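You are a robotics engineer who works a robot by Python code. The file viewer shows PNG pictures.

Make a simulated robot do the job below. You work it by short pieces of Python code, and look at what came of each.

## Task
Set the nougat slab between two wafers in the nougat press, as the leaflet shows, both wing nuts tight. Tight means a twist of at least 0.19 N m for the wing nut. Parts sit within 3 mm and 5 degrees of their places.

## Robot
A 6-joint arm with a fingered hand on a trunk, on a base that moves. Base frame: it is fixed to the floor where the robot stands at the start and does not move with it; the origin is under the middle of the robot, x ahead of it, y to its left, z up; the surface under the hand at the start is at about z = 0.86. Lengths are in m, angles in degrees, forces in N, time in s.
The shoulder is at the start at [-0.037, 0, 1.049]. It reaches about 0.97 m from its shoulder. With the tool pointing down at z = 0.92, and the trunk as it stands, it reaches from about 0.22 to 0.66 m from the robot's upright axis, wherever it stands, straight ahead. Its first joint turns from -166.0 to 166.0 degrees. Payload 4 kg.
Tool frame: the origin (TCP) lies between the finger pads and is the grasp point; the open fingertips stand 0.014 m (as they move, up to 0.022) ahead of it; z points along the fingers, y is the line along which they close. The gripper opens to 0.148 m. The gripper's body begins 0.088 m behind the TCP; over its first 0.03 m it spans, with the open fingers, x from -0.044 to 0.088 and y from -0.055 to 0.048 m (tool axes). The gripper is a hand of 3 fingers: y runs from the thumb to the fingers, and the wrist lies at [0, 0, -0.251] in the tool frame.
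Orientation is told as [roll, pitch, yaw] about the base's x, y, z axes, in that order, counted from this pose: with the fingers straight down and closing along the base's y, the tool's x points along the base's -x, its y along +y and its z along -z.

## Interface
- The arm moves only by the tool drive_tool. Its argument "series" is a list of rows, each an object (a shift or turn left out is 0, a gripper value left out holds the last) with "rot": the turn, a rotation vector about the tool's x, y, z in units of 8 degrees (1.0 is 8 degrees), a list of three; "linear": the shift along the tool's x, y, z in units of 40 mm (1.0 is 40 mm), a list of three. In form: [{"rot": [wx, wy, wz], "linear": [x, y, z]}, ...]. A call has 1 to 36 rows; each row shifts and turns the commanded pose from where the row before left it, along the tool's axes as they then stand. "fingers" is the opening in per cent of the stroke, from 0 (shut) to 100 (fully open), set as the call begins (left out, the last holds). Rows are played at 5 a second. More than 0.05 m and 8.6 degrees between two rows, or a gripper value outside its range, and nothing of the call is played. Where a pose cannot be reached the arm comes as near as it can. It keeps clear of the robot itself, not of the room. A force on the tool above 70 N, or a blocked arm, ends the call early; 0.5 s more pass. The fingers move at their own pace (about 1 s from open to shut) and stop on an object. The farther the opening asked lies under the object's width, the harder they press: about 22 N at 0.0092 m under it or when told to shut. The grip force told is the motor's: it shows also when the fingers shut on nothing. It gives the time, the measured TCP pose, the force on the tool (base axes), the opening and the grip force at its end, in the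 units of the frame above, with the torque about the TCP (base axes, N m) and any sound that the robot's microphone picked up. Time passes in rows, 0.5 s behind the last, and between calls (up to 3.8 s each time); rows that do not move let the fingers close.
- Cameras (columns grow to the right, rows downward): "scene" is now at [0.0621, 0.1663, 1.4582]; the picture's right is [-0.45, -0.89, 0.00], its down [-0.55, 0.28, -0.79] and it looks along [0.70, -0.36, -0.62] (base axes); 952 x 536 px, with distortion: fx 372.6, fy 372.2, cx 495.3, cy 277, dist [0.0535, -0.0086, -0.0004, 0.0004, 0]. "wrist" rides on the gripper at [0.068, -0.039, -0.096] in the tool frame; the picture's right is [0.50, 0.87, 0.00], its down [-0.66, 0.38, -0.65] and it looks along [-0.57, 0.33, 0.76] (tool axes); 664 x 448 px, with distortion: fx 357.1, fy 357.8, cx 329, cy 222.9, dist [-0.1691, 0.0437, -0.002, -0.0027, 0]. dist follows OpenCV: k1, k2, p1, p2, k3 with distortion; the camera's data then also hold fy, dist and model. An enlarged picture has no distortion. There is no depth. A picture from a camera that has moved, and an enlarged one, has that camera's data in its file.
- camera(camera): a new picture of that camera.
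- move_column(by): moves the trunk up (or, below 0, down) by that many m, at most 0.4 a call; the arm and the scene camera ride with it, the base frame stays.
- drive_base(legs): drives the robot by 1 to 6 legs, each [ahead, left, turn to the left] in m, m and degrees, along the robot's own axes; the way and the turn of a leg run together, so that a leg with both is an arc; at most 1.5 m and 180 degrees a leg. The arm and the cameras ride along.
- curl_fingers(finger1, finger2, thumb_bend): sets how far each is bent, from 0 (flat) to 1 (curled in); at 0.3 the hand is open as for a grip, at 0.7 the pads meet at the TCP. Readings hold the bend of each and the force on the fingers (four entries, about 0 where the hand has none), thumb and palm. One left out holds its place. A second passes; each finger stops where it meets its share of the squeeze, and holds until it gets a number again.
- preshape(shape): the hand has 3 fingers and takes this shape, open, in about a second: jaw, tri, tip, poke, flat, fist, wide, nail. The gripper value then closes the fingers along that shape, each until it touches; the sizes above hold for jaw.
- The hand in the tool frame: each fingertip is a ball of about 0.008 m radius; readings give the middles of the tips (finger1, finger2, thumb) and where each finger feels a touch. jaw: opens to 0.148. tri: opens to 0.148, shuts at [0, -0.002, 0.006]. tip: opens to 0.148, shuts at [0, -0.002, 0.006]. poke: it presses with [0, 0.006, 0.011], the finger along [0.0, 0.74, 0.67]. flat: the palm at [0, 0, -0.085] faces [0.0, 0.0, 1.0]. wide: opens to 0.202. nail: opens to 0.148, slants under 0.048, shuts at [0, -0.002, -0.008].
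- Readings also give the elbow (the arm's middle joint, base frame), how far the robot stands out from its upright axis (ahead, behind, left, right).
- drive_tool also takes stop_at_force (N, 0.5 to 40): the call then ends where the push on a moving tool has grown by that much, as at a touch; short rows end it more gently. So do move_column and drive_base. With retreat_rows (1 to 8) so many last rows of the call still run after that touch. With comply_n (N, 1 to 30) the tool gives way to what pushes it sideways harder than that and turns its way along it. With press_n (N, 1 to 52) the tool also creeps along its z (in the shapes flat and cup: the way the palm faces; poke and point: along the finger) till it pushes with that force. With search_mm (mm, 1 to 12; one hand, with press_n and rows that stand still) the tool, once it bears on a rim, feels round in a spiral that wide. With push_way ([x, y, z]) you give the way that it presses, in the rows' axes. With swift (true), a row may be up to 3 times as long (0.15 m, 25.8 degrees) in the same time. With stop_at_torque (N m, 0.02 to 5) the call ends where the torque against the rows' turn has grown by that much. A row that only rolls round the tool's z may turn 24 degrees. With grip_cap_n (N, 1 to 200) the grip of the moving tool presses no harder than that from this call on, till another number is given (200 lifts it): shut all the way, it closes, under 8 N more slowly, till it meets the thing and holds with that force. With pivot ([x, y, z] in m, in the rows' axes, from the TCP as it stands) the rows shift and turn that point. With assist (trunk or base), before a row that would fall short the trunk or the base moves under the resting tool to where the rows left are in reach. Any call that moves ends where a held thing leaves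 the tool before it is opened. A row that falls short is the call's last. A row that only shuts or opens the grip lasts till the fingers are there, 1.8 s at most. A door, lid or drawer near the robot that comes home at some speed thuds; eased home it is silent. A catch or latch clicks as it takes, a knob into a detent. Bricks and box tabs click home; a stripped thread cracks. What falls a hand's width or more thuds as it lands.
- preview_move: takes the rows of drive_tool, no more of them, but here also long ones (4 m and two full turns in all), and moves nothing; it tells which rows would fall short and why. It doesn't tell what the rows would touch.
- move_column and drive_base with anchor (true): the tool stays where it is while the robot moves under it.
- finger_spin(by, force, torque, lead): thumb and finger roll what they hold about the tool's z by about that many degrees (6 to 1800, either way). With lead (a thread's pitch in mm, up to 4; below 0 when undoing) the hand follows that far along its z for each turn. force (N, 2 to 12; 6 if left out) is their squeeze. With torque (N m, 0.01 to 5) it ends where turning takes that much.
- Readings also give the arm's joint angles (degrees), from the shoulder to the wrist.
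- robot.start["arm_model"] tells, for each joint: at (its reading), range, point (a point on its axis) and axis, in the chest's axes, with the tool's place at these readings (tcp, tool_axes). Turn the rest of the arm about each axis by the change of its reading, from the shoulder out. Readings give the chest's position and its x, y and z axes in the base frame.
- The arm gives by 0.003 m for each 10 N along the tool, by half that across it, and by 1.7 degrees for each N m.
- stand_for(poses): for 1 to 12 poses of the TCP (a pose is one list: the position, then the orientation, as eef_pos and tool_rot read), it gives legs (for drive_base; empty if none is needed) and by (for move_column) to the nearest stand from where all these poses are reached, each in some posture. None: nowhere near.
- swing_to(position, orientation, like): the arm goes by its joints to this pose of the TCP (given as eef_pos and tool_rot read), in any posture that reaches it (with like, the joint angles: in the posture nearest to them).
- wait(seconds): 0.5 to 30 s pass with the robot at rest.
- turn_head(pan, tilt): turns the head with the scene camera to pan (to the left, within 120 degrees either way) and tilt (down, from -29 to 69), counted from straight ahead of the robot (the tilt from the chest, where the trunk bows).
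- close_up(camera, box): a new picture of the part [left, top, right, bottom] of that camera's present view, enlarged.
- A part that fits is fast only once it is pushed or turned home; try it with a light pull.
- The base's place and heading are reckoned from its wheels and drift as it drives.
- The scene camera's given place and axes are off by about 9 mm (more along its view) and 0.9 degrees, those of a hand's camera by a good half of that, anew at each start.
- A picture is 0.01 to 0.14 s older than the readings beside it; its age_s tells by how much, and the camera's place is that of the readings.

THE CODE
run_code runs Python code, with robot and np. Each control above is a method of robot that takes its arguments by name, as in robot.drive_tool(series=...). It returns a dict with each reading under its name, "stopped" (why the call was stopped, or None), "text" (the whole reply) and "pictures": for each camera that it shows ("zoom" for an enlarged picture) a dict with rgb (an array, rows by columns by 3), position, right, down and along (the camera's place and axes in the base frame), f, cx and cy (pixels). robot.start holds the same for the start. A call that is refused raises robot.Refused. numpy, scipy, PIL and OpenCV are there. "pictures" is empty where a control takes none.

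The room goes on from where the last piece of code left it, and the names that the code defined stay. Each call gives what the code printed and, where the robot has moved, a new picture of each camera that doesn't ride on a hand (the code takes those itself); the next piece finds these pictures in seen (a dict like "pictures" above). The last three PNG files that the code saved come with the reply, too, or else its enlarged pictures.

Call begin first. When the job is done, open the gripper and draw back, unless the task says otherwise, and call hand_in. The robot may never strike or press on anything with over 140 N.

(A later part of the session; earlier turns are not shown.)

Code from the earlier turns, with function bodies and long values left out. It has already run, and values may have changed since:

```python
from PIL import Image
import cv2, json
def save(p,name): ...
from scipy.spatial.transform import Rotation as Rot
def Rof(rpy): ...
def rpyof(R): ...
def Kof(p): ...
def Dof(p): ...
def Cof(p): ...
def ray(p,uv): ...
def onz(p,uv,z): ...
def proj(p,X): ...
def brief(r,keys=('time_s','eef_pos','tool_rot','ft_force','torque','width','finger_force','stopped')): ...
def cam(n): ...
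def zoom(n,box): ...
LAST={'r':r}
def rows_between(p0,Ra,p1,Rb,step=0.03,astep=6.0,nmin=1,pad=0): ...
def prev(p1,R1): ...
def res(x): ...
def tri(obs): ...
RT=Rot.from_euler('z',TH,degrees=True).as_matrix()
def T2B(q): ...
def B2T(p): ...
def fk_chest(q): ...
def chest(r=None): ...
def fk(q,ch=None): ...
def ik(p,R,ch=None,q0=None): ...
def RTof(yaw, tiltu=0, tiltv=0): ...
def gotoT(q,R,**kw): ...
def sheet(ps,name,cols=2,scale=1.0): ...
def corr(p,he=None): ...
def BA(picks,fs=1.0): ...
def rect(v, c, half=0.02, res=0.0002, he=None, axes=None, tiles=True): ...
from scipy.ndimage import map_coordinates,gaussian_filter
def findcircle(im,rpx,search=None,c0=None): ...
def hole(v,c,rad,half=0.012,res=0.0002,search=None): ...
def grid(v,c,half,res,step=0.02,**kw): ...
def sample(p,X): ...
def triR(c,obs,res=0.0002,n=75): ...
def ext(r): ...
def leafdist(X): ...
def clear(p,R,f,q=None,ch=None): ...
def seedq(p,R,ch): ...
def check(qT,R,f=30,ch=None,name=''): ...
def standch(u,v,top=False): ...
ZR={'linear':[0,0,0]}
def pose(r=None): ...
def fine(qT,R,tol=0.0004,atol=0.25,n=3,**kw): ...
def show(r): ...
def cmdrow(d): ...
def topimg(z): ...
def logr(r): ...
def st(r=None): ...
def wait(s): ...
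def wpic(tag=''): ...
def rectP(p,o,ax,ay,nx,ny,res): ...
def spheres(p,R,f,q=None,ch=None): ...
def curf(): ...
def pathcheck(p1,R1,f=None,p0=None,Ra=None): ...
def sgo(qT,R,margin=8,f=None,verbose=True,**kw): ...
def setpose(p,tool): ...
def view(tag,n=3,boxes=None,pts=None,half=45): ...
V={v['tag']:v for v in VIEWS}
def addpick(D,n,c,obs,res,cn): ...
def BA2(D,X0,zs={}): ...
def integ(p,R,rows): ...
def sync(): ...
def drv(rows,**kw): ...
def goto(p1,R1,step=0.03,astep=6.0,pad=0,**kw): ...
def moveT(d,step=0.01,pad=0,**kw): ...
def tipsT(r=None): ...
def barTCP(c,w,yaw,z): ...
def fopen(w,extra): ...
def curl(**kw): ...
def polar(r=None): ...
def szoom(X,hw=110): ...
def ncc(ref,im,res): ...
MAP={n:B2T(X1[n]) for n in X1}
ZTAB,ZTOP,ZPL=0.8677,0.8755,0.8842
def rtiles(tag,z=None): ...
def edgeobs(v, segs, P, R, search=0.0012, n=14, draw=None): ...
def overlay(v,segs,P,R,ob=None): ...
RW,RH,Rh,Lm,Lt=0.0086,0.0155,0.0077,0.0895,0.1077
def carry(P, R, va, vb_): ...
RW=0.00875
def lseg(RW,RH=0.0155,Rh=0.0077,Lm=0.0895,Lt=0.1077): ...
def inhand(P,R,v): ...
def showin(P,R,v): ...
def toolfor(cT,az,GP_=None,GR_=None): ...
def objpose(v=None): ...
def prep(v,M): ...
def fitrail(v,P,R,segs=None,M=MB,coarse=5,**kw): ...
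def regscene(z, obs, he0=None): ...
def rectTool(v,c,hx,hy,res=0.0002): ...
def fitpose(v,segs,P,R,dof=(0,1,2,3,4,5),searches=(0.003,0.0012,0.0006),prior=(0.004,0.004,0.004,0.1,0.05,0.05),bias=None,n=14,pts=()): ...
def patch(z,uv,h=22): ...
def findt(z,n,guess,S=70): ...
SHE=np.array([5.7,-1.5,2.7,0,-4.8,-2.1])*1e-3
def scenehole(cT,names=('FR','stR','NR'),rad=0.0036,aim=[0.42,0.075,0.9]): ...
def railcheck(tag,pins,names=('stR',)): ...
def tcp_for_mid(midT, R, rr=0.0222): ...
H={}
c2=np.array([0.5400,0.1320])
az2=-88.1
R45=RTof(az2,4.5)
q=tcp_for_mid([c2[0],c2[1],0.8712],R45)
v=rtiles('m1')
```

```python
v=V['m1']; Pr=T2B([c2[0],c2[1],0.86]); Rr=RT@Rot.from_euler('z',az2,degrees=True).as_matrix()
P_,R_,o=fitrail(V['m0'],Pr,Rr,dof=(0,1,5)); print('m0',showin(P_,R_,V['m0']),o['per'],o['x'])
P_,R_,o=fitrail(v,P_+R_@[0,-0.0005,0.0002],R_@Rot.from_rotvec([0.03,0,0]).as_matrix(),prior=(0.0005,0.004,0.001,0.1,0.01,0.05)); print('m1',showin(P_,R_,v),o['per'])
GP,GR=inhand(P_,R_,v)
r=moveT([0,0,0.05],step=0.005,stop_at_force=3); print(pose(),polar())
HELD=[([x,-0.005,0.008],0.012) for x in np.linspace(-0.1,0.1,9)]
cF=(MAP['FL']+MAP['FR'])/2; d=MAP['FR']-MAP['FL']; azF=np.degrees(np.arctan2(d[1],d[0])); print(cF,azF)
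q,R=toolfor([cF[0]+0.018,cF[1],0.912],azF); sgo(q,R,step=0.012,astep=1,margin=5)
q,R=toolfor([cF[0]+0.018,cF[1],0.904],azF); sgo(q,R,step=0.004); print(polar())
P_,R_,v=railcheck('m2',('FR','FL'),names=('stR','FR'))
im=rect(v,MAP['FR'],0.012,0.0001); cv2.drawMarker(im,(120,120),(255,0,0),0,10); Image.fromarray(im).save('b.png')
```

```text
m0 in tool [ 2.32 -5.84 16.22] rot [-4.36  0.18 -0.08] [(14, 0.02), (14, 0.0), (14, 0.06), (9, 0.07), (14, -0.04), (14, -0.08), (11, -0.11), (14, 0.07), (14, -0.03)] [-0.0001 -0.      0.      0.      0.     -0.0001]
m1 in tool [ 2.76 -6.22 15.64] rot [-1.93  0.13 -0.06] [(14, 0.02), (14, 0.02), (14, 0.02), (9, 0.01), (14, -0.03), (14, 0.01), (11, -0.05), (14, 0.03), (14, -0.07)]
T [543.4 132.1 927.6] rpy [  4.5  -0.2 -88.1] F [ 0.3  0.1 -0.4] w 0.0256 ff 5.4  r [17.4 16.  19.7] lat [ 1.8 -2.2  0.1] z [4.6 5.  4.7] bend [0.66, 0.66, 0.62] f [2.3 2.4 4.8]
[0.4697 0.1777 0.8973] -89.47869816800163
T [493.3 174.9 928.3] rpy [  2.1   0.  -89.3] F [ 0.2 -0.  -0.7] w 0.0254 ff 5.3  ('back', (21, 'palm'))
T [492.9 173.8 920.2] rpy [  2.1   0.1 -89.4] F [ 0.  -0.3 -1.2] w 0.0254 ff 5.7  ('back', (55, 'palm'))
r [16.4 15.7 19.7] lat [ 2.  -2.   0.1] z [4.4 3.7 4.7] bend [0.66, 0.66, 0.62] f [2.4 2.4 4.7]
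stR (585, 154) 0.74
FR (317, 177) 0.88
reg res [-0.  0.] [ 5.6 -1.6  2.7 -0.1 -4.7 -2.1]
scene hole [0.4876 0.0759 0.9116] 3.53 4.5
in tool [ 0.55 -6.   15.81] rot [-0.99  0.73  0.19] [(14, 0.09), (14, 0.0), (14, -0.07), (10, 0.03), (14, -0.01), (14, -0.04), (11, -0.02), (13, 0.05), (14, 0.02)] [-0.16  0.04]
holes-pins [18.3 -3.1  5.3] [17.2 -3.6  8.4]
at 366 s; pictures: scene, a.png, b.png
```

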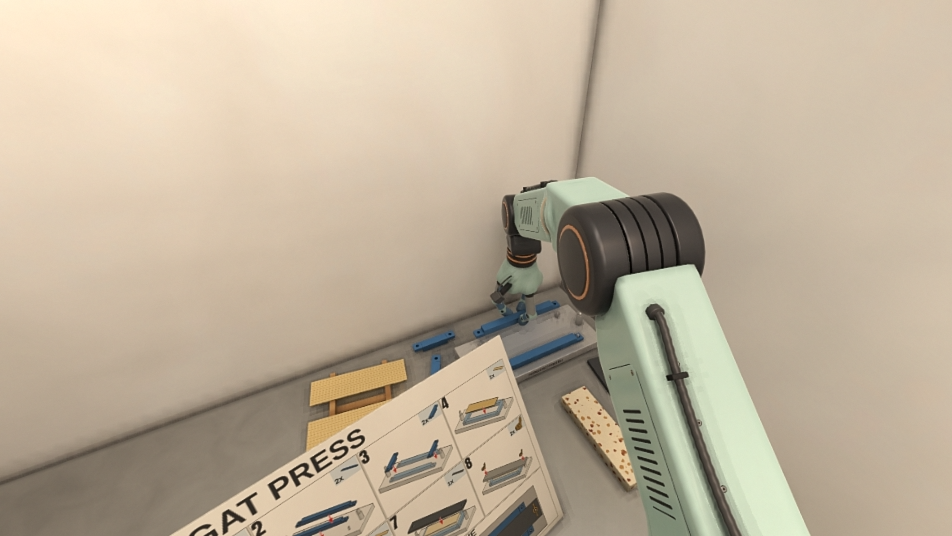

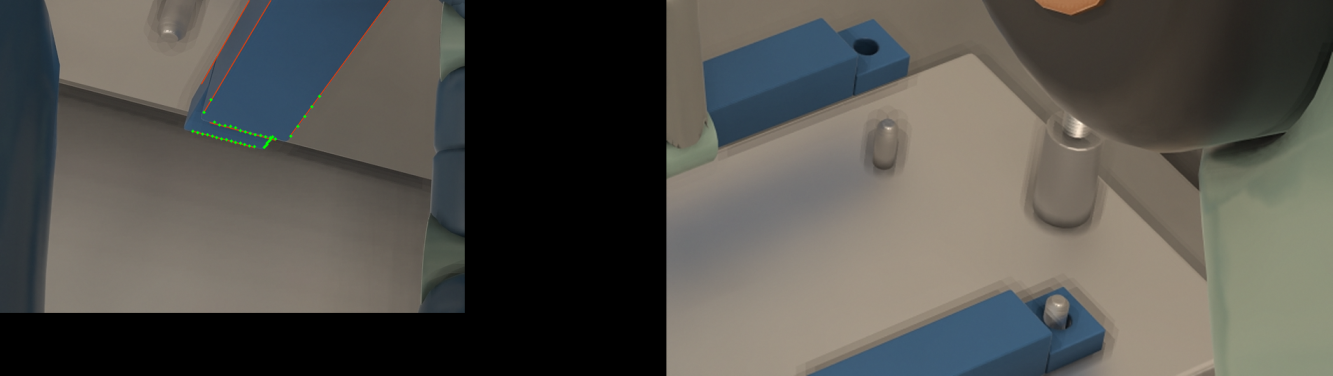

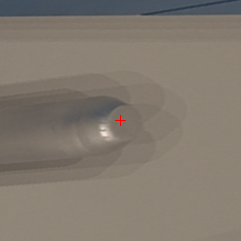

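```python
GP,GR=inhand(P_,R_,v)
zl0=szoom(T2B([0.475,0.275,0.9]),hw=40)
q,R=toolfor([cF[0],cF[1],0.9015],azF); sgo(q,R,step=0.005,astep=1); print(polar())
P_,R_,v=railcheck('m3',('FR','FL'),names=('stR','NR'))
zl=szoom(T2B([0.475,0.275,0.9]),hw=40)
ims=[]
for z in (zl0,zl):
    im=np.ascontiguousarray(z['rgb']).copy(); zc=corr(z,SHE)
    for X,col in ((T2B(MAP['FL']),(255,0,0)),(T2B(MAP['s1R']),(255,0,0)),(P_+R_@[-0.099,0,Rh],(0,255,0))): cv2.drawMarker(im,tuple(int(a) for a in proj(zc,X)[0]),col,0,10)
    print(proj(zc,T2B(MAP['FL'])),proj(zc,P_+R_@[-0.099,0,Rh]))
    ims.append(im)
sheet(ims,'b.png',cols=1)
```

```text
T [474.9 176.7 918.4] rpy [  1.1  -1.  -89.8] F [-0.4 -0.  -0.1] w 0.0254 ff 5.7  ('back', (61, 'palm'))
r [16.4 15.7 19.7] lat [ 2.  -2.   0.1] z [4.4 3.7 4.7] bend [0.66, 0.66, 0.62] f [2.5 2.3 4.7]
stR (599, 108) 0.81
NR (593, 448) 0.44
reg res [ 0. -0.] [ 5.8 -1.4  2.7  0.  -4.8 -2.1]
scene hole [0.4701 0.0772 0.9106] 3.53 4.2
in tool [-0.02 -5.94 15.91] rot [-0.86  0.85  0.23] [(14, 0.1), (14, 0.0), (14, -0.1), (10, 0.03), (14, 0.01), (14, -0.07), (12, -0.01), (13, 0.09), (14, 0.02)] [-0.17  0.41]
holes-pins [-0.6 -1.1  5.2] [-0.3 -1.5  4.9]
[[492.7834 359.1737]] [[499.4368 308.6859]]
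[[492.3939 359.381 ]] [[499.0443 308.893 ]]
at 367 s; pictures: scene, a.png, b.png
```

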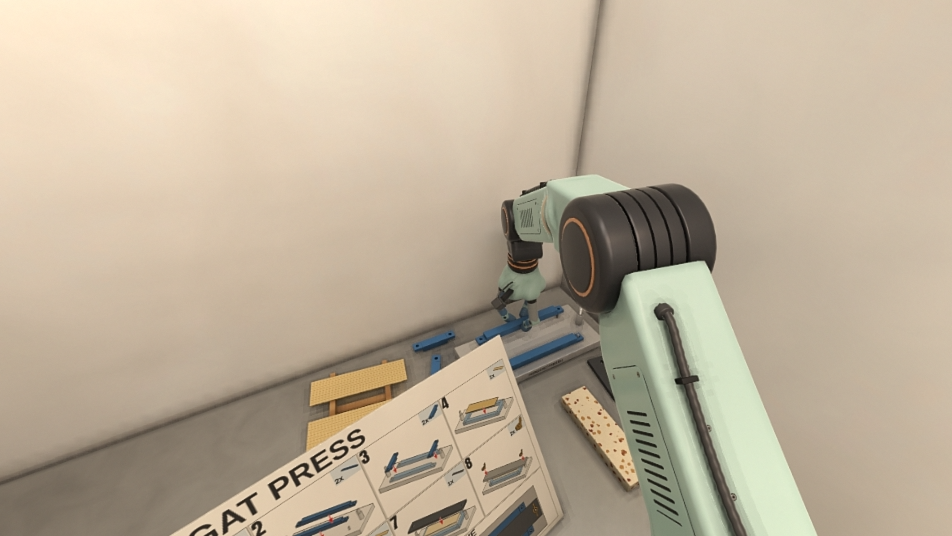

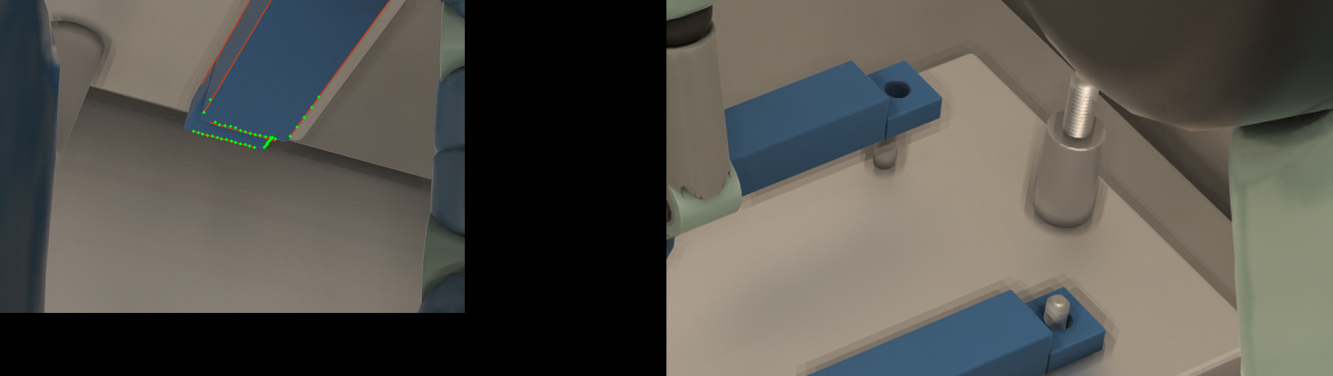

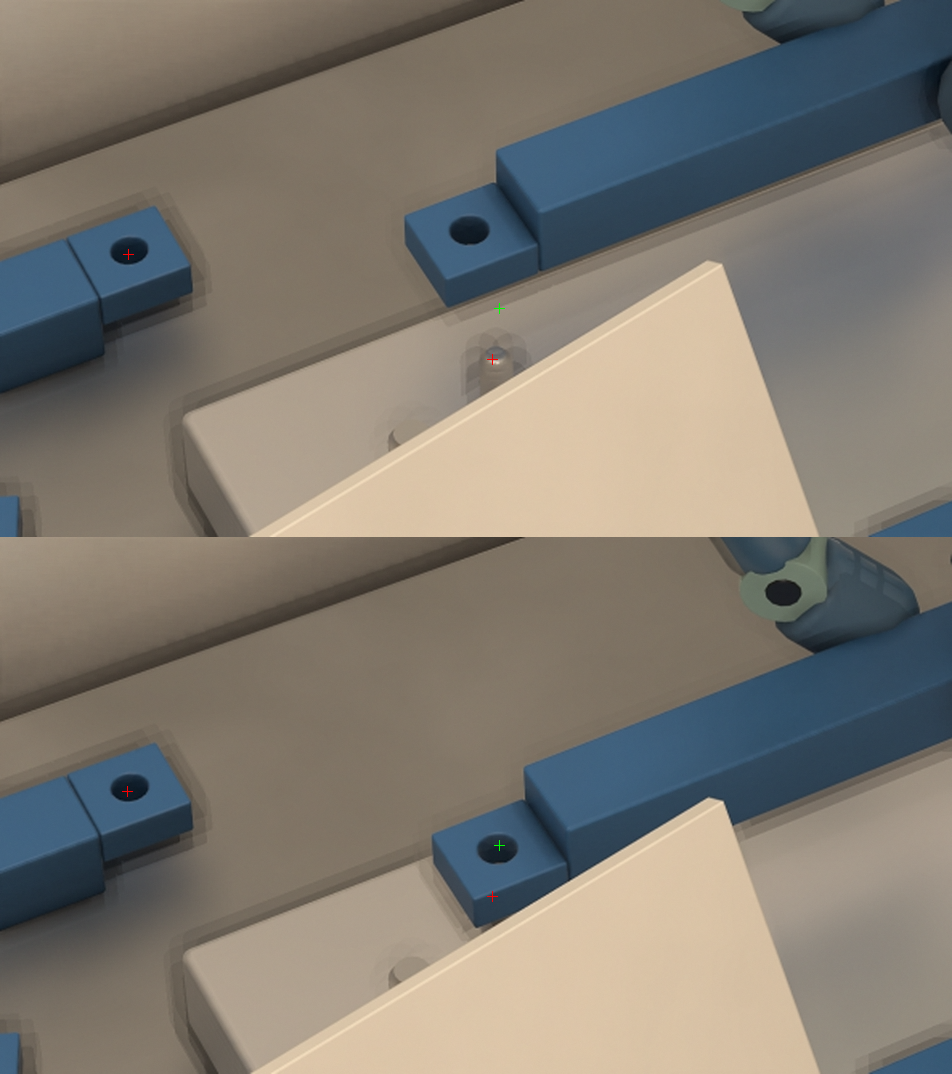

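```python
GP,GR=inhand(P_,R_,v)
r=moveT([0.0004,0.0009,-0.002],step=0.001)
r=moveT([0,0,-0.009],step=0.0007,stop_at_force=2); print(pose(),polar())
sheet([szoom(T2B([0.475,0.275,0.9]),hw=40),szoom(T2B([0.42,0.075,0.9]),hw=40)],'a.png',scale=0.7)
```

```text
T [475.7 178.2 907. ] rpy [  1.1  -1.  -89.8] F [ 0.1 -0.3  0. ] w 0.0256 ff 5.5  r [16.4 15.7 19.7] lat [ 2.  -2.   0.1] z [4.4 3.7 4.7] bend [0.66, 0.66, 0.62] f [2.3 2.3 5.1]
at 371 s; pictures: scene, a.png
```

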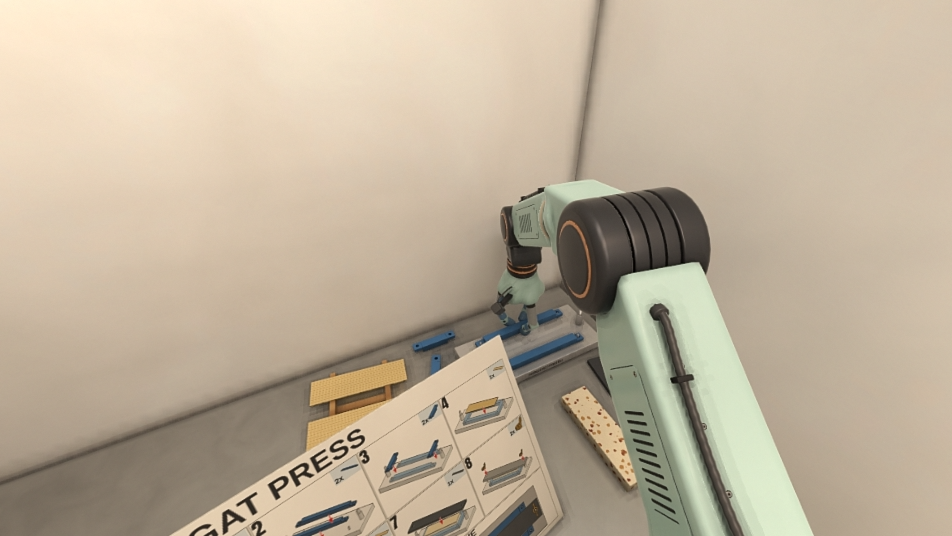

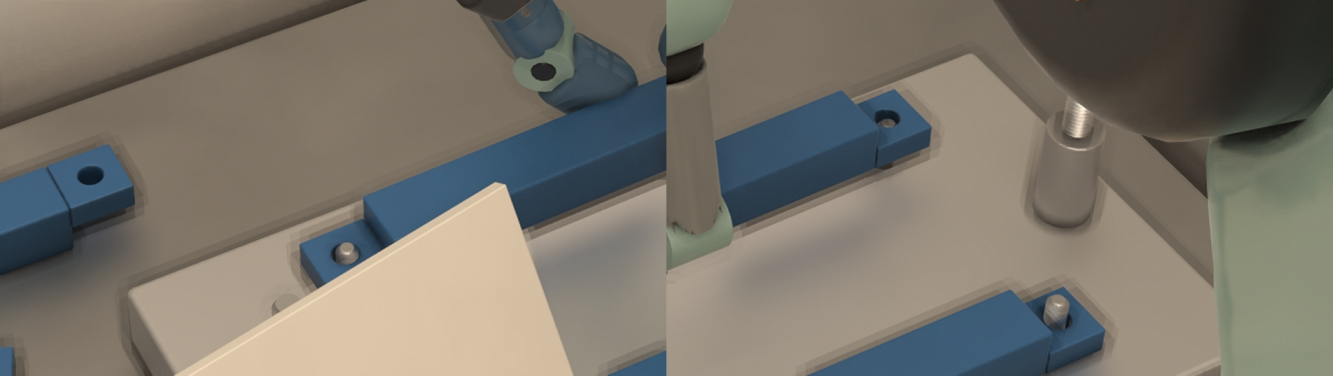

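```python
r=moveT([0,0,-0.009],step=0.0008,stop_at_force=2); print(pose(),polar(),tipsT()[:,2])
r=drv([ZR]*5,fingers=30,grip_cap_n=20); print(pose(),polar()); HELD=[]
moveT([0,0,0.05],step=0.008)
a=[szoom(T2B([0.475,0.275,0.9]),hw=40),szoom(T2B([0.42,0.075,0.9]),hw=40)]
sgo([0.45,0.25,0.99],RTof(-30),f=80)
sgo([0.46,0.35,0.975],RTof(-10)); view('n0')
sgo([0.46,0.36,0.975],RTof(35)); view('n1')
sheet(a+[V['n0'],V['n1']],'a.png',scale=0.7)
for t in ('n0','n1'):
    for n in ('s1R','s1L','s2F','s2N'):
        X,rr,sc_,im=hole(V[t],MAP[n],0.0036,search=0.004); print(t,n,np.round((X-MAP[n])*1000,1),round(rr*1000,1),round(sc_,1))
```

```text
STOPPED stopped in row 12: the force on the tool changed by as much as was ask
T [475.2 178.  900. ] rpy [  1.   -1.  -89.8] F [0.2 0.4 0.9] w 0.0249 ff 5.8 stopped in row 12: the force on the tool changed by as much as was asked; the commanded pose now lies on the row's line, as far along as the tool got r [15.9 15.4 20.5] lat [ 1.4 -1.9 -0.5] z [4.  4.4 6.5] bend [0.66, 0.67, 0.63] f [2.7 2.9 5.4] [0.896  0.896  0.8932]
T [475.7 177.9 900. ] rpy [  1.1  -1.  -89.9] F [0.  0.  0.5] w 0.0451 ff 0.1  r [30.9 30.7 31.1] lat [-0.1 -0.9  0.6] z [4.4 6.  6.6] bend [0.58, 0.58, 0.58] f [0. 0. 0.]
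T [451.  250.7 990.3] rpy [  0.1   0.  -29.9] F [0.4 0.5 0. ] w 0.1172 ff 0.0  ('back', (56, 'f2'))
T [459.9 350.  975.2] rpy [ -0.    0.1 -10.1] F [-0.3  0.9 -0.1] w 0.1172 ff 0.2  ('back', (54, 'f2'))
T [459.8 359.8 975.4] rpy [ 0.1  0.2 35.1] F [-0.1  0.4 -0.3] w 0.1172 ff 0.0  ('back', (58, 'f2'))
n0 s1R [-0.8 -0.5  0. ] 3.6 4.7
n0 s1L [-0.7 -0.6  0. ] 3.6 5.3
n0 s2F [-0.6 -0.5  0. ] 3.6 4.7
n0 s2N [-0.3 -0.3  0. ] 3.6 4.8
n1 s1R [-0.6 -0.2  0. ] 3.6 4.7
n1 s1L [-0.6 -0.4  0. ] 3.6 5.1
n1 s2F [-0.4 -0.3  0. ] 3.6 4.8
n1 s2N [-0.2 -0.1  0. ] 3.6 5.1
at 384 s; pictures: scene, a.png
```

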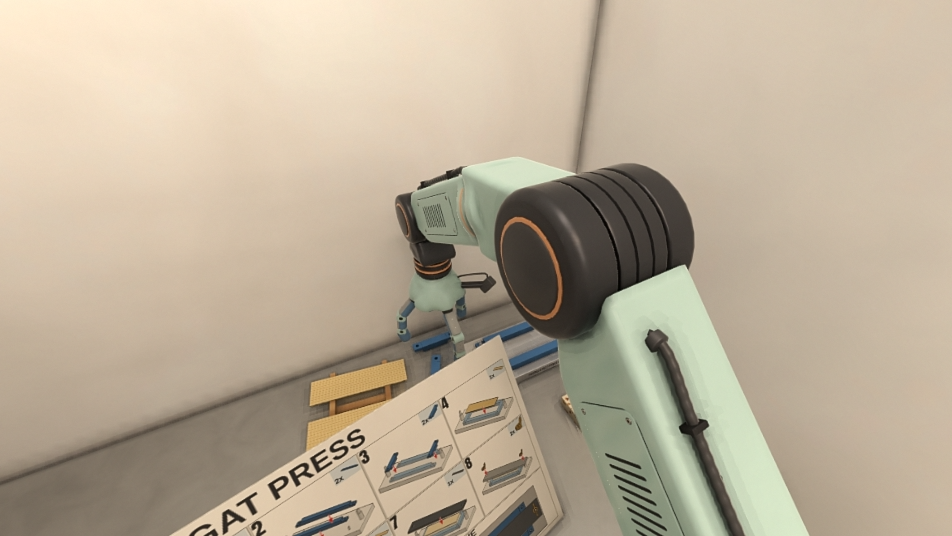

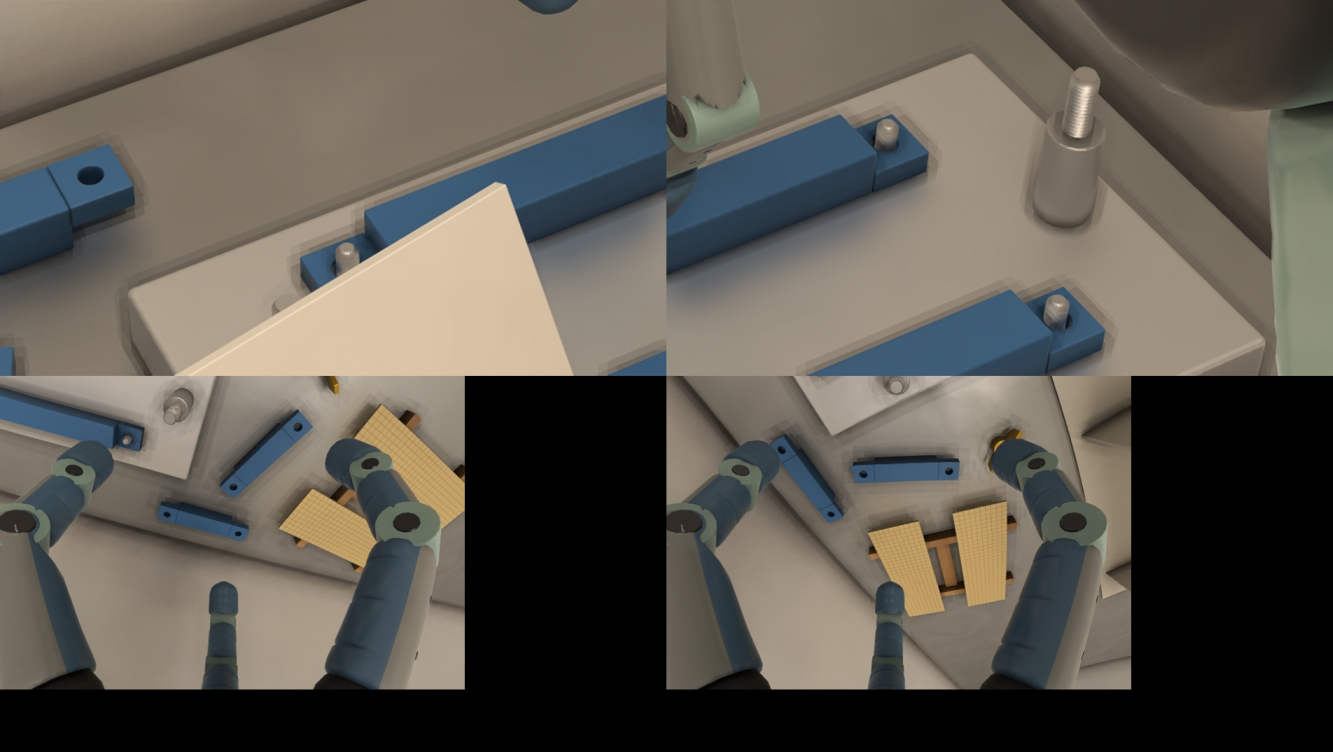

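```python
def edgeobs(v,segs,P,R,search=0.0012,n=14,draw=None):
    out=[];src=(v['tiles'] or [v]);tiles=[corr(t) for t in src]
    for t,t0 in zip(tiles,src):
        if 'sm' not in t0: t0['sm']=cv2.GaussianBlur(t0['rgb'].astype(np.float32),(0,0),1.0)
        t['sm']=t0['sm']
    for si,sg in enumerate(segs):
        a=np.array(sg[0],float);b=np.array(sg[1],float);m_=sg[2] if len(sg)>2 else n
        for s_ in (np.linspace(0,1,m_) if m_>1 else [0.5]):
            x=a+(b-a)*s_;X=P+R@x;best=None
            for ti,t in enumerate(tiles):
                dep=(X-t['position'])@t['along']
                if dep<0.02: continue
                uv,uv2=proj(t,[X,X+R@(b-a)/np.linalg.norm(b-a)*1e-4]);h,w=t['rgb'].shape[:2];spx=max(3,search*t['f']/dep);m=min(uv[0],w-uv[0],uv[1],h-uv[1])-spx-3
                if m>0 and (best is None or m>best[0]): best=(m,ti,uv,uv2,spx,dep)
            if best is None: continue
            _,ti,uv,uv2,spx,dep=best;t=tiles[ti];d=(uv2-uv)/np.linalg.norm(uv2-uv);nn=np.array([-d[1],d[0]])
            ks=np.arange(-spx,spx+0.01,0.5);pp=uv+ks[:,None,None]*nn+np.arange(-3,4)[None,:,None]*d
            prof=np.stack([map_coordinates(t['sm'][...,c],[pp[...,1],pp[...,0]],order=1).mean(1) for c in range(3)],-1)
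            g=np.linalg.norm(np.gradient(prof,axis=0),axis=1)*2;k=int(np.argmax(g*np.exp(-0.5*(ks/spx/1.2)**2)))
            if k in (0,len(ks)-1) or g[k]<1.2: continue
            den=g[k-1]-2*g[k]+g[k+1];off=np.clip(0.5*(g[k-1]-g[k+1])/den,-1,1) if den<0 else 0
            out.append(dict(t=t,ti=ti,x=x,uv=uv+(ks[k]+off*0.5)*nn,n=nn,mm=dep/t['f']*1000,si=si))
    return out
_ov=overlay
def overlay(v,segs,P,R,ob=None): return _ov(v,[s[:2] for s in segs],P,R,ob)
def circ(c,r,k=16):
    o=[]
    for t in np.arange(k)*2*np.pi/k:
        e=np.array([np.cos(t),np.sin(t),0]);g=np.array([-np.sin(t),np.cos(t),0])*r*np.pi/k; o.append((np.array(c)+r*e-g,np.array(c)+r*e+g,1))
    return o
SH,SL_=0.0381,0.0468
SSEG=[([-0.045,RW,RH],[-0.031,RW,RH],8),([0.036,RW,RH],[0.045,RW,RH],6),([-0.045,-RW,Rh],[-0.031,-RW,Rh],6),([0.032,-RW,Rh],[0.045,-RW,Rh],6),([SL_,-RW+.002,RH],[SL_,RW-.002,RH],8),([-SL_,-RW+.002,RH],[-SL_,RW-.002,RH],8)]+circ([SH,0,RH],0.0036)+circ([-SH,0,RH],0.0036)
def stiles(tag):
    p,R=st(); return view(tag,pts=[B2T(p+R@np.array(x)) for x in ([-0.036,-0.005,0.002],[0.034,-0.005,0.002])],half=62)
def fitshort(v,P,R,s0=0.002,**kw):
    prep(v,np.eye(3)); P,R,o=fitpose(v,SSEG,P,R,dof=(0,1,5),searches=(s0,0.001)); return fitpose(v,SSEG,P,R,searches=(0.0007,0.0004),**kw)
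cs2=np.array([0.4556,0.3847]); azs2=-22.7; R=RTof(azs2)
q=tcp_for_mid([cs2[0],cs2[1],0.8705],R); print(q); check(q,R,27)
sgo(q+[0,0,0.085],R,f=27); sgo(q+[0,0,0.03],R,step=0.005,stop_at_force=2.5)
r=gotoT(q,R,step=0.002,stop_at_force=2,pad=2); print(pose(),polar())
vb=stiles('o0'); Pr=T2B([*cs2,0.86]); Rr=RT@Rot.from_euler('z',azs2,degrees=True).as_matrix()
P0_,R0__,o=fitshort(vb,Pr,Rr); print('o0',showin(P0_,R0__,vb),o['per'][:6],np.std(o['res']),o['x']); ims=overlay(vb,SSEG,P0_,R0__,o['ob'])
def grip(cap=5.5):
    for f in (21,18.5):
        r=drv([ZR]*3,fingers=f,grip_cap_n=10); print(f,polar())
    r=drv([ZR]*5,fingers=10,grip_cap_n=cap); r=wait(1.0); print(pose(),polar())
grip()
v=stiles('o1'); P_,R_,o=fitshort(v,P0_,R0__); print('o1',showin(P_,R_,v),o['per'][:6],np.std(o['res']))
sheet(ims+overlay(v,SSEG,P_,R_,o['ob']),'a.png',scale=0.8)
```

```text
[0.4577 0.3898 0.8765]
 [0.458 0.39  0.876] q [ -6  35  84  -1  51 -60] err 0.0 {'back': (69, 'f2'), 'right': (282, 'upper'), 'leaf': (64, 'fore')}
T [458.1 390.  960.8] rpy [  0.3  -0.1 -22.7] F [-0.5  0.1 -0.1] w 0.0400 ff 0.0  ('back', (69, 'f2'))
T [458.3 391.2 906.7] rpy [  0.4  -0.1 -22.6] F [-1.1 -0.3 -0.7] w 0.0400 ff 0.0  ('back', (68, 'f2'))
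T [457.2 390.8 875.5] rpy [ -0.1  -0.  -22.6] F [-0.2  0.2  0.6] w 0.0400 ff 0.0  r [28.2 27.4 26.9] lat [-0.1 -0.2  0.3] z [5.9 5.8 6.1] bend [0.59, 0.59, 0.59] f [0.1 0.1 0. ]
o0 in tool [-0.26 -5.19 14.93] rot [-0.14  0.51  0.13] [(8, 0.01), (6, 0.05), (6, -0.0), (6, -0.01), (8, -0.05), (8, 0.06)] 0.061312053642037755 [-0.0004 -0.0002  0.0005 -0.0049  0.0085  0.0027]
21 r [19.8 19.4 22.9] lat [ 0.7 -1.2 -0.5] z [3.5 4.8 5.5] bend [0.64, 0.65, 0.62] f [0.4 0.6 1.2]
18.5 r [20.4 19.4 21.6] lat [ 0.6 -1.2 -0.1] z [5.4 4.8 5.7] bend [0.64, 0.64, 0.62] f [0.5 0.7 1.3]
T [457.2 390.8 875.5] rpy [ -0.1  -0.  -22.6] F [-0.3  0.5  0.5] w 0.0259 ff 5.2  r [17.9 16.3 21. ] lat [-0.2 -1.1  0.5] z [3.6 3.9 5.7] bend [0.66, 0.66, 0.63] f [2.9 2.5 5.5]
o1 in tool [ 0.11 -6.09 14.71] rot [1.98 0.63 0.03] [(8, -0.0), (6, 0.07), (6, 0.0), (6, -0.03), (8, -0.04), (8, 0.05)] 0.060278571797600496
at 398 s; pictures: scene, a.png
```

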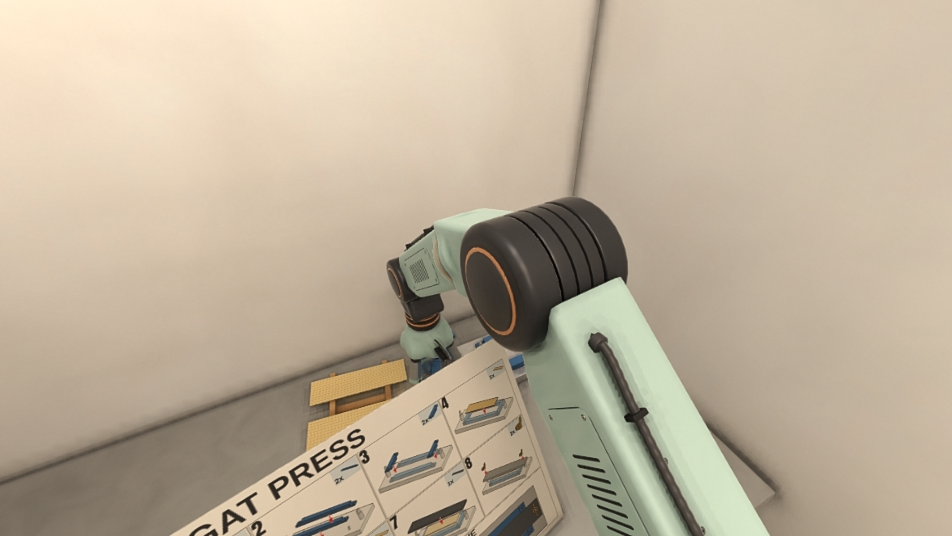

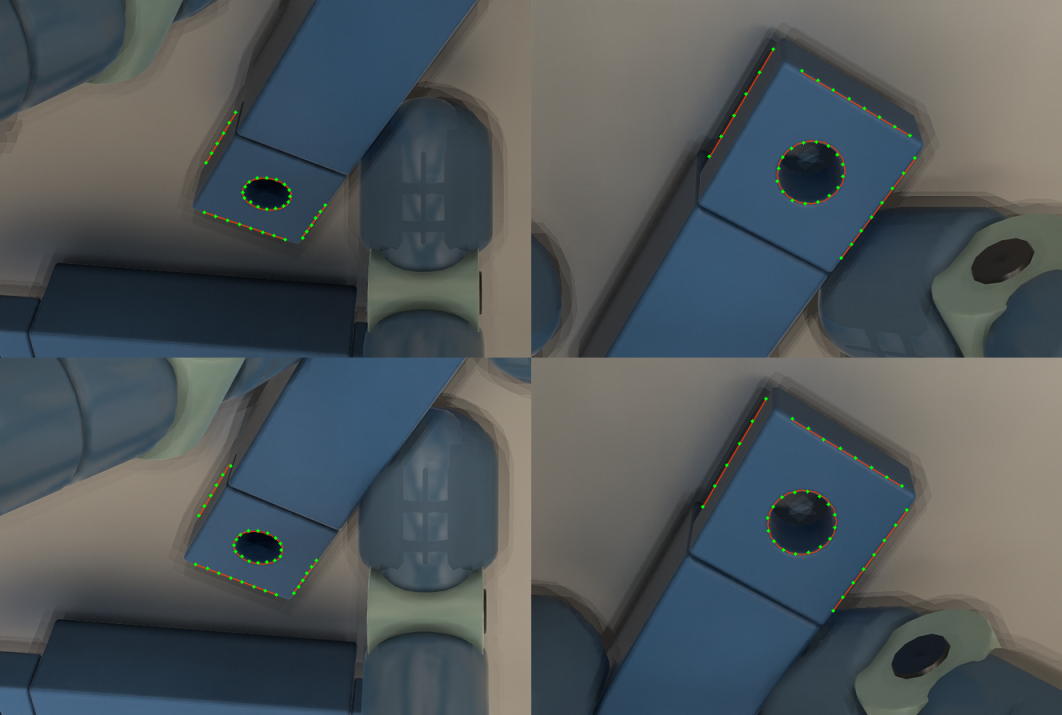

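```python
GP,GR=inhand(P_,R_@Rot.from_euler('y',-0.5,degrees=True).as_matrix(),v)
r=moveT([0,0,0.08],step=0.008,stop_at_force=3); print(pose(),polar())
HELD=[([x,-0.005,0.008],0.012) for x in np.linspace(-0.04,0.04,5)]
cL=(MAP['FL']+MAP['NL'])/2; d=MAP['FL']-MAP['NL']; azL=np.degrees(np.arctan2(d[1],d[0])); print(cL,azL)
q,R=toolfor([cL[0],cL[1],0.945],azL); sgo(q,R,step=0.015,astep=3)
q,R=toolfor([cL[0],cL[1],0.925],azL); sgo(q,R,step=0.008)
v=view('o2',pts=[MAP['FL'],MAP['NL'],B2T(objpose()[0]+objpose()[1]@[SH,0,RH]),B2T(objpose()[0]+objpose()[1]@[-SH,0,RH])],half=55)
P_,R_,o=fitshort(v,*objpose(v)); print('o2',showin(P_,R_,v),np.std(o['res']))
ims=[]
for n in ('FL','NL'):
    for z in (0.8975,ZPL+Rh,ZPL+RH):
        im=grid(v,[*MAP[n][:2],z],0.02,0.0001,step=0.005); cv2.drawMarker(im,(200,200),(255,0,0),0,10); ims.append(im)
sheet(ims,'a.png',cols=3)
```

```text
T [457.6 390.1 956.7] rpy [ -0.2  -0.  -22.5] F [-0.2 -0.2 -0.4] w 0.0259 ff 5.6  r [17.1 17.2 21. ] lat [ 0.6 -2.1  0.5] z [3.5 4.1 5.7] bend [0.66, 0.66, 0.63] f [2.3 2.3 4.6]
[0.4306 0.2764 0.8974] 0.7618717752497469
T [429.6 282.7 958.4] rpy [-1.8  0.1  0.6] F [ 0.5 -0.3 -0.6] w 0.0258 ff 5.4  ('leaf', (78, 'cam'))
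T [430.9 284.  940.1] rpy [-1.8  0.1  0.5] F [-0.6  0.2 -0.7] w 0.0258 ff 5.4  ('leaf', (91, 'fore'))
o2 in tool [ 0.09 -5.58 14.81] rot [2.86 0.47 0.14] 0.05417513358570028
at 405 s; pictures: scene, a.png
```

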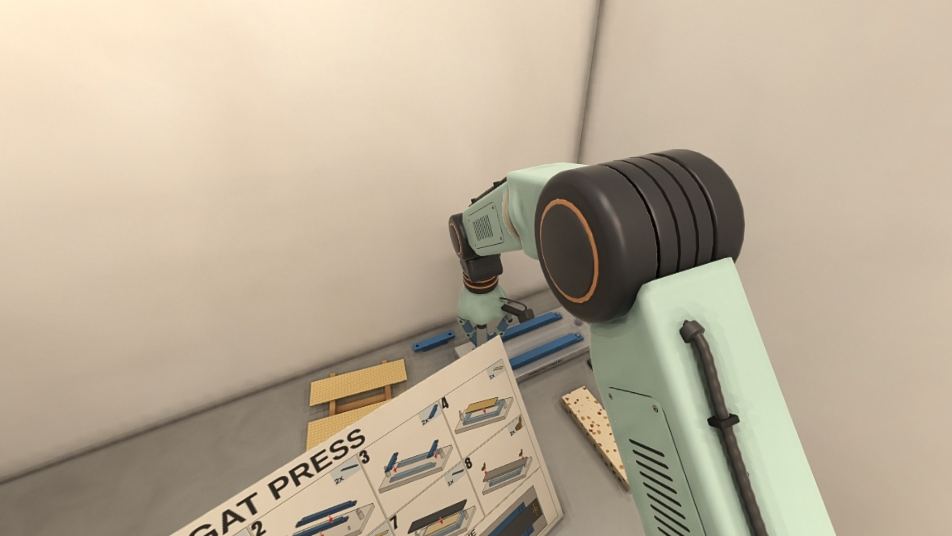

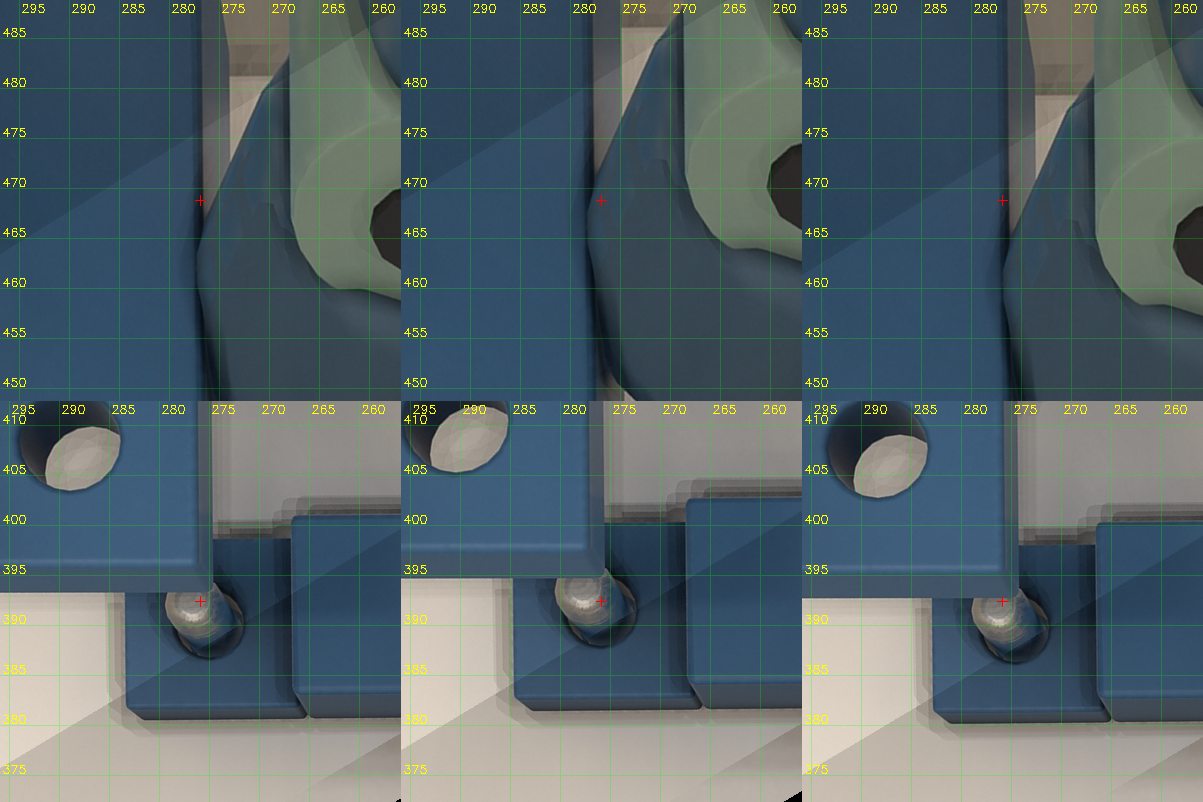

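```python
GP,GR=inhand(P_,R_@Rot.from_euler('y',-0.5,degrees=True).as_matrix(),v)
q,R=toolfor([cL[0],cL[1]+0.0002,0.897],azL); sgo(q,R,step=0.003,astep=1,stop_at_force=2.5)
v=view('o3',pts=[MAP['FL'],MAP['NL'],B2T(objpose()[0]+objpose()[1]@[SH,0,RH])],half=62)
P_,R_,o=fitshort(v,*objpose(v)); print('o3',showin(P_,R_,v),np.std(o['res']))
print('holes-pins',np.round((B2T(P_+R_@[SH,0,Rh])-MAP['FL'])*1000,1),np.round((B2T(P_+R_@[-SH,0,Rh])-MAP['NL'])*1000,1))
ims=[]
for n in ('FL','NL'):
    for z in (0.8975,ZPL+RH):
        im=grid(v,[*MAP[n][:2],z],0.02,0.0001,step=0.005); cv2.drawMarker(im,(200,200),(255,0,0),0,10); ims.append(im)
sheet(ims,'a.png',cols=2)
```

```text
T [431.3 283.4 912.4] rpy [-2.5 -0.   0.6] F [-0.3 -0.4  0.1] w 0.0258 ff 5.6  ('leaf', (74, 'fore'))
o3 in tool [ 0.1  -5.59 14.77] rot [2.86 0.48 0.15] 0.0556197207282358
holes-pins [0.6 0.7 8.1] [0.8 0.7 8.2]
at 407 s; pictures: scene, a.png
```

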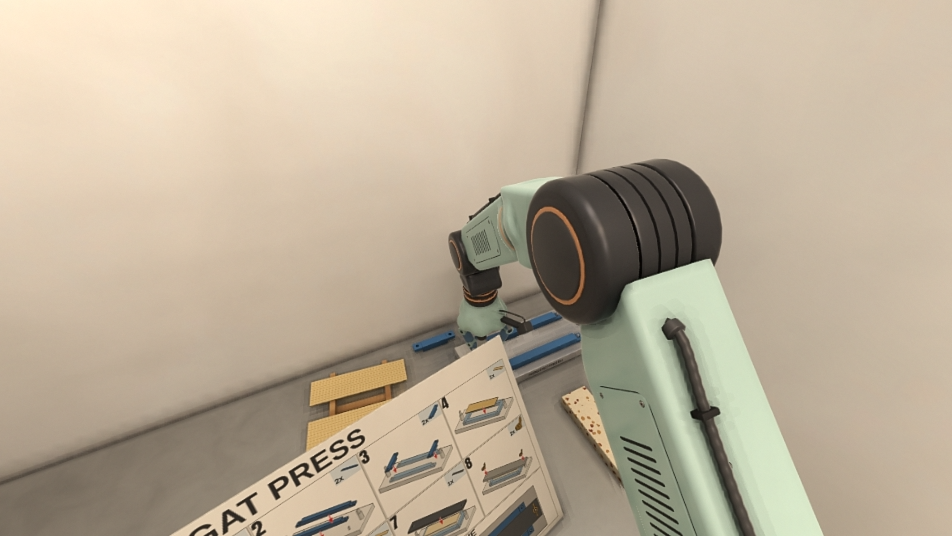

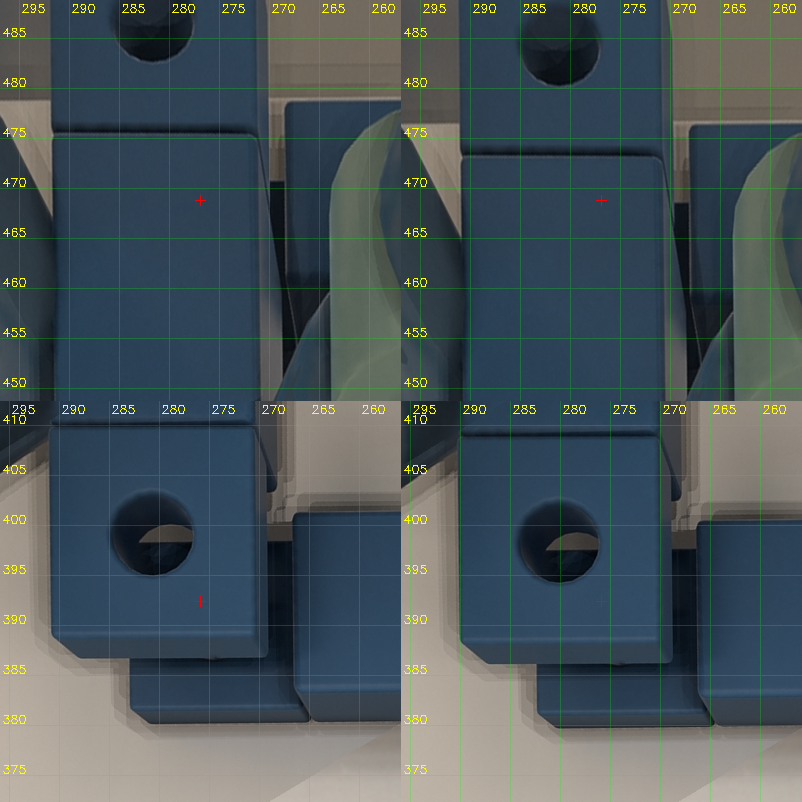

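```python
r=moveT([-0.0011,0.0002,-0.003],step=0.001)
r=moveT([0,0,-0.0125],step=0.0007,stop_at_force=2); print(pose(),polar(),tipsT()[:,2])
v=stiles('o4'); P_,R_,o=fitshort(v,*objpose(v)); print('o4',showin(P_,R_,v),np.std(o['res']),B2T(P_))
sheet(v['tiles'],'a.png')
```

```text
STOPPED stopped in row 18: the force on the tool changed by as much as was ask
T [430.  282.2 897.8] rpy [-3.   0.2  0.5] F [-1.   0.7  0. ] w 0.0254 ff 5.6 stopped in row 18: the force on the tool changed by as much as was asked; the commanded pose now lies on the row's line, as far along as the tool got r [16.  15.4 21. ] lat [ 1.3 -1.   0.5] z [4.  3.5 5.7] bend [0.66, 0.66, 0.63] f [2.4 2.4 5. ] [0.8934 0.8938 0.8932]
o4 in tool [-0.7  -4.63 15.67] rot [ 4.55 -0.37 -0.09] 0.055080849493786666 [0.4307 0.2768 0.8824]
at 412 s; pictures: scene, a.png
```

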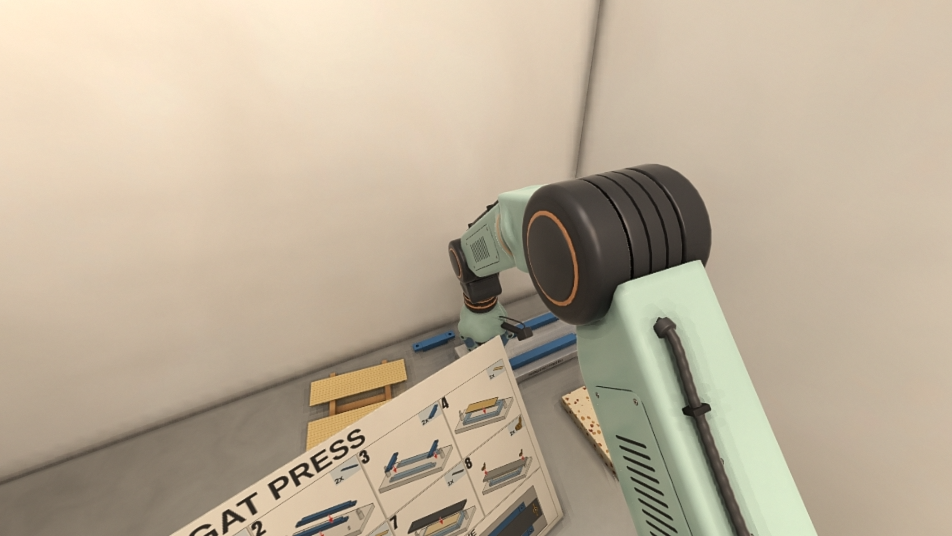

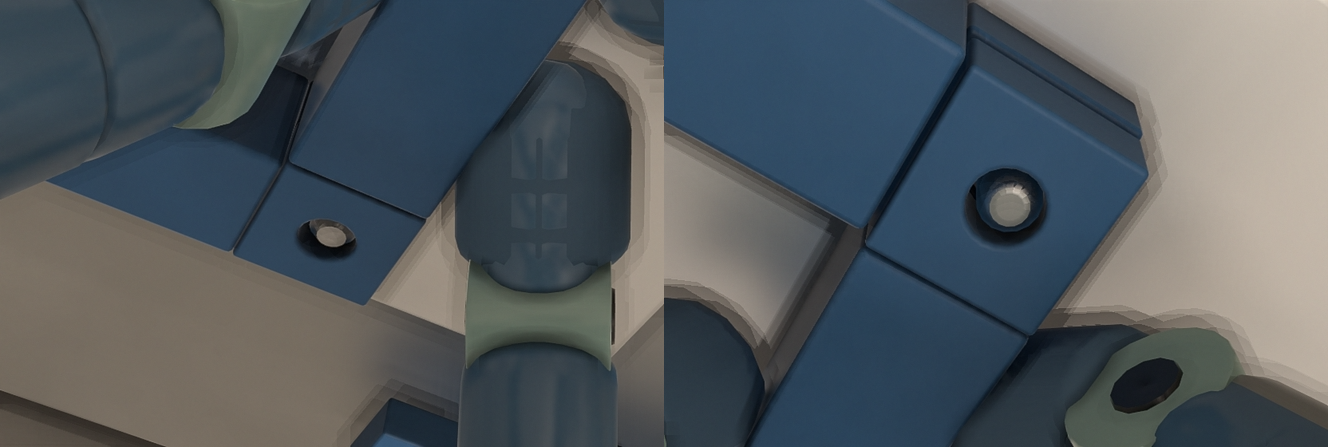

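```python
r=drv([ZR]*5,fingers=26,grip_cap_n=20); print(pose(),polar()); HELD=[]
r=moveT([0,0,0.07],step=0.006,stop_at_force=3); print(pose())
cs1=np.array([0.5422,0.3564]); azs1=-90.0; R=RTof(azs1,5.5)
q=tcp_for_mid([cs1[0]-0.0005,cs1[1],0.8715],R); print(q); check(q,R,26)
sgo([0.47,0.32,0.97],RTof(-45)); sgo(q+[-0.025,0,0.08],R); sgo(q+[-0.015,0,0.035],R,step=0.01)
sgo(q+[0,0,0.03],R,step=0.002,stop_at_force=2.5,margin=4); print(ext(LAST['r']))
r=gotoT(q,R,step=0.002,stop_at_force=2,pad=2); print(pose(),polar()); print(tipsT())
vb=stiles('p0'); Pr=T2B([*cs1,0.86]); Rr=RT@Rot.from_euler('z',azs1,degrees=True).as_matrix()
P0_,R0__,o=fitshort(vb,Pr,Rr); print('p0',showin(P0_,R0__,vb),o['per'][:6],np.std(o['res']),o['x']); sheet(overlay(vb,SSEG,P0_,R0__,o['ob']),'a.png',scale=0.8)
```

```text
T [429.7 281.4 898.9] rpy [-2.9  0.2  0.6] F [-0.6 -0.6  2.6] w 0.0402 ff 0.0  r [27.8 27.8 27.9] lat [0.3 0.1 0.2] z [5.9 6.  5.6] bend [0.59, 0.6, 0.59] f [1.  1.8 0.1]
T [428.6 283.  968.1] rpy [-3.   0.2  0.6] F [ 0.2 -0.8  0.3] w 0.0388 ff 0.0 
[0.5466 0.3564 0.878 ]
 [0.547 0.356 0.878] q [-3 45 65 -1 55  3] err 0.0 {'back': (8, 'palm'), 'right': (277, 'elbow'), 'leaf': (62, 'elbow')}
T [469.8 319.8 970.7] rpy [  0.3  -0.  -44.8] F [ 0.2  0.6 -0.5] w 0.0388 ff 0.0  ('back', (58, 'f2'))
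T [522.1 355.8 957.7] rpy [  5.4   0.  -89.9] F [ 0.4  0.5 -1.1] w 0.0388 ff 0.1  ('back', (33, 'palm'))
T [530.7 356.7 912.4] rpy [  5.4   0.  -89.7] F [ 0.1 -0.2  0.5] w 0.0388 ff 0.0  ('back', (23, 'palm'))
T [546.  356.1 907.2] rpy [  5.3  -0.  -89.7] F [ 0.5 -0.2 -0.5] w 0.0388 ff 0.0  ('back', (8, 'palm'))
ahead 0.041 right 0.287 (tcp 0.636 0.027)
T [546.5 357.7 877.9] rpy [  5.4   0.  -89.7] F [0.  0.  0.6] w 0.0388 ff 0.0  r [27.8 27.8 27.9] lat [0.3 0.1 0.2] z [5.9 6.  5.6] bend [0.59, 0.59, 0.59] f [0.  0.1 0. ]
[[0.5611 0.3816 0.8733]
 [0.561  0.3336 0.8732]
 [0.5193 0.3577 0.8697]]
p0 in tool [ 0.43 -5.7  17.01] rot [-5.34  0.31 -0.11] [(8, -0.0), (6, 0.02), (6, 0.01), (6, 0.0), (8, -0.02), (8, 0.04)] 0.05355947600680586 [-0.0003 -0.0002  0.0004  0.0009  0.0061  0.0026]
at 429 s; pictures: scene, a.png
```

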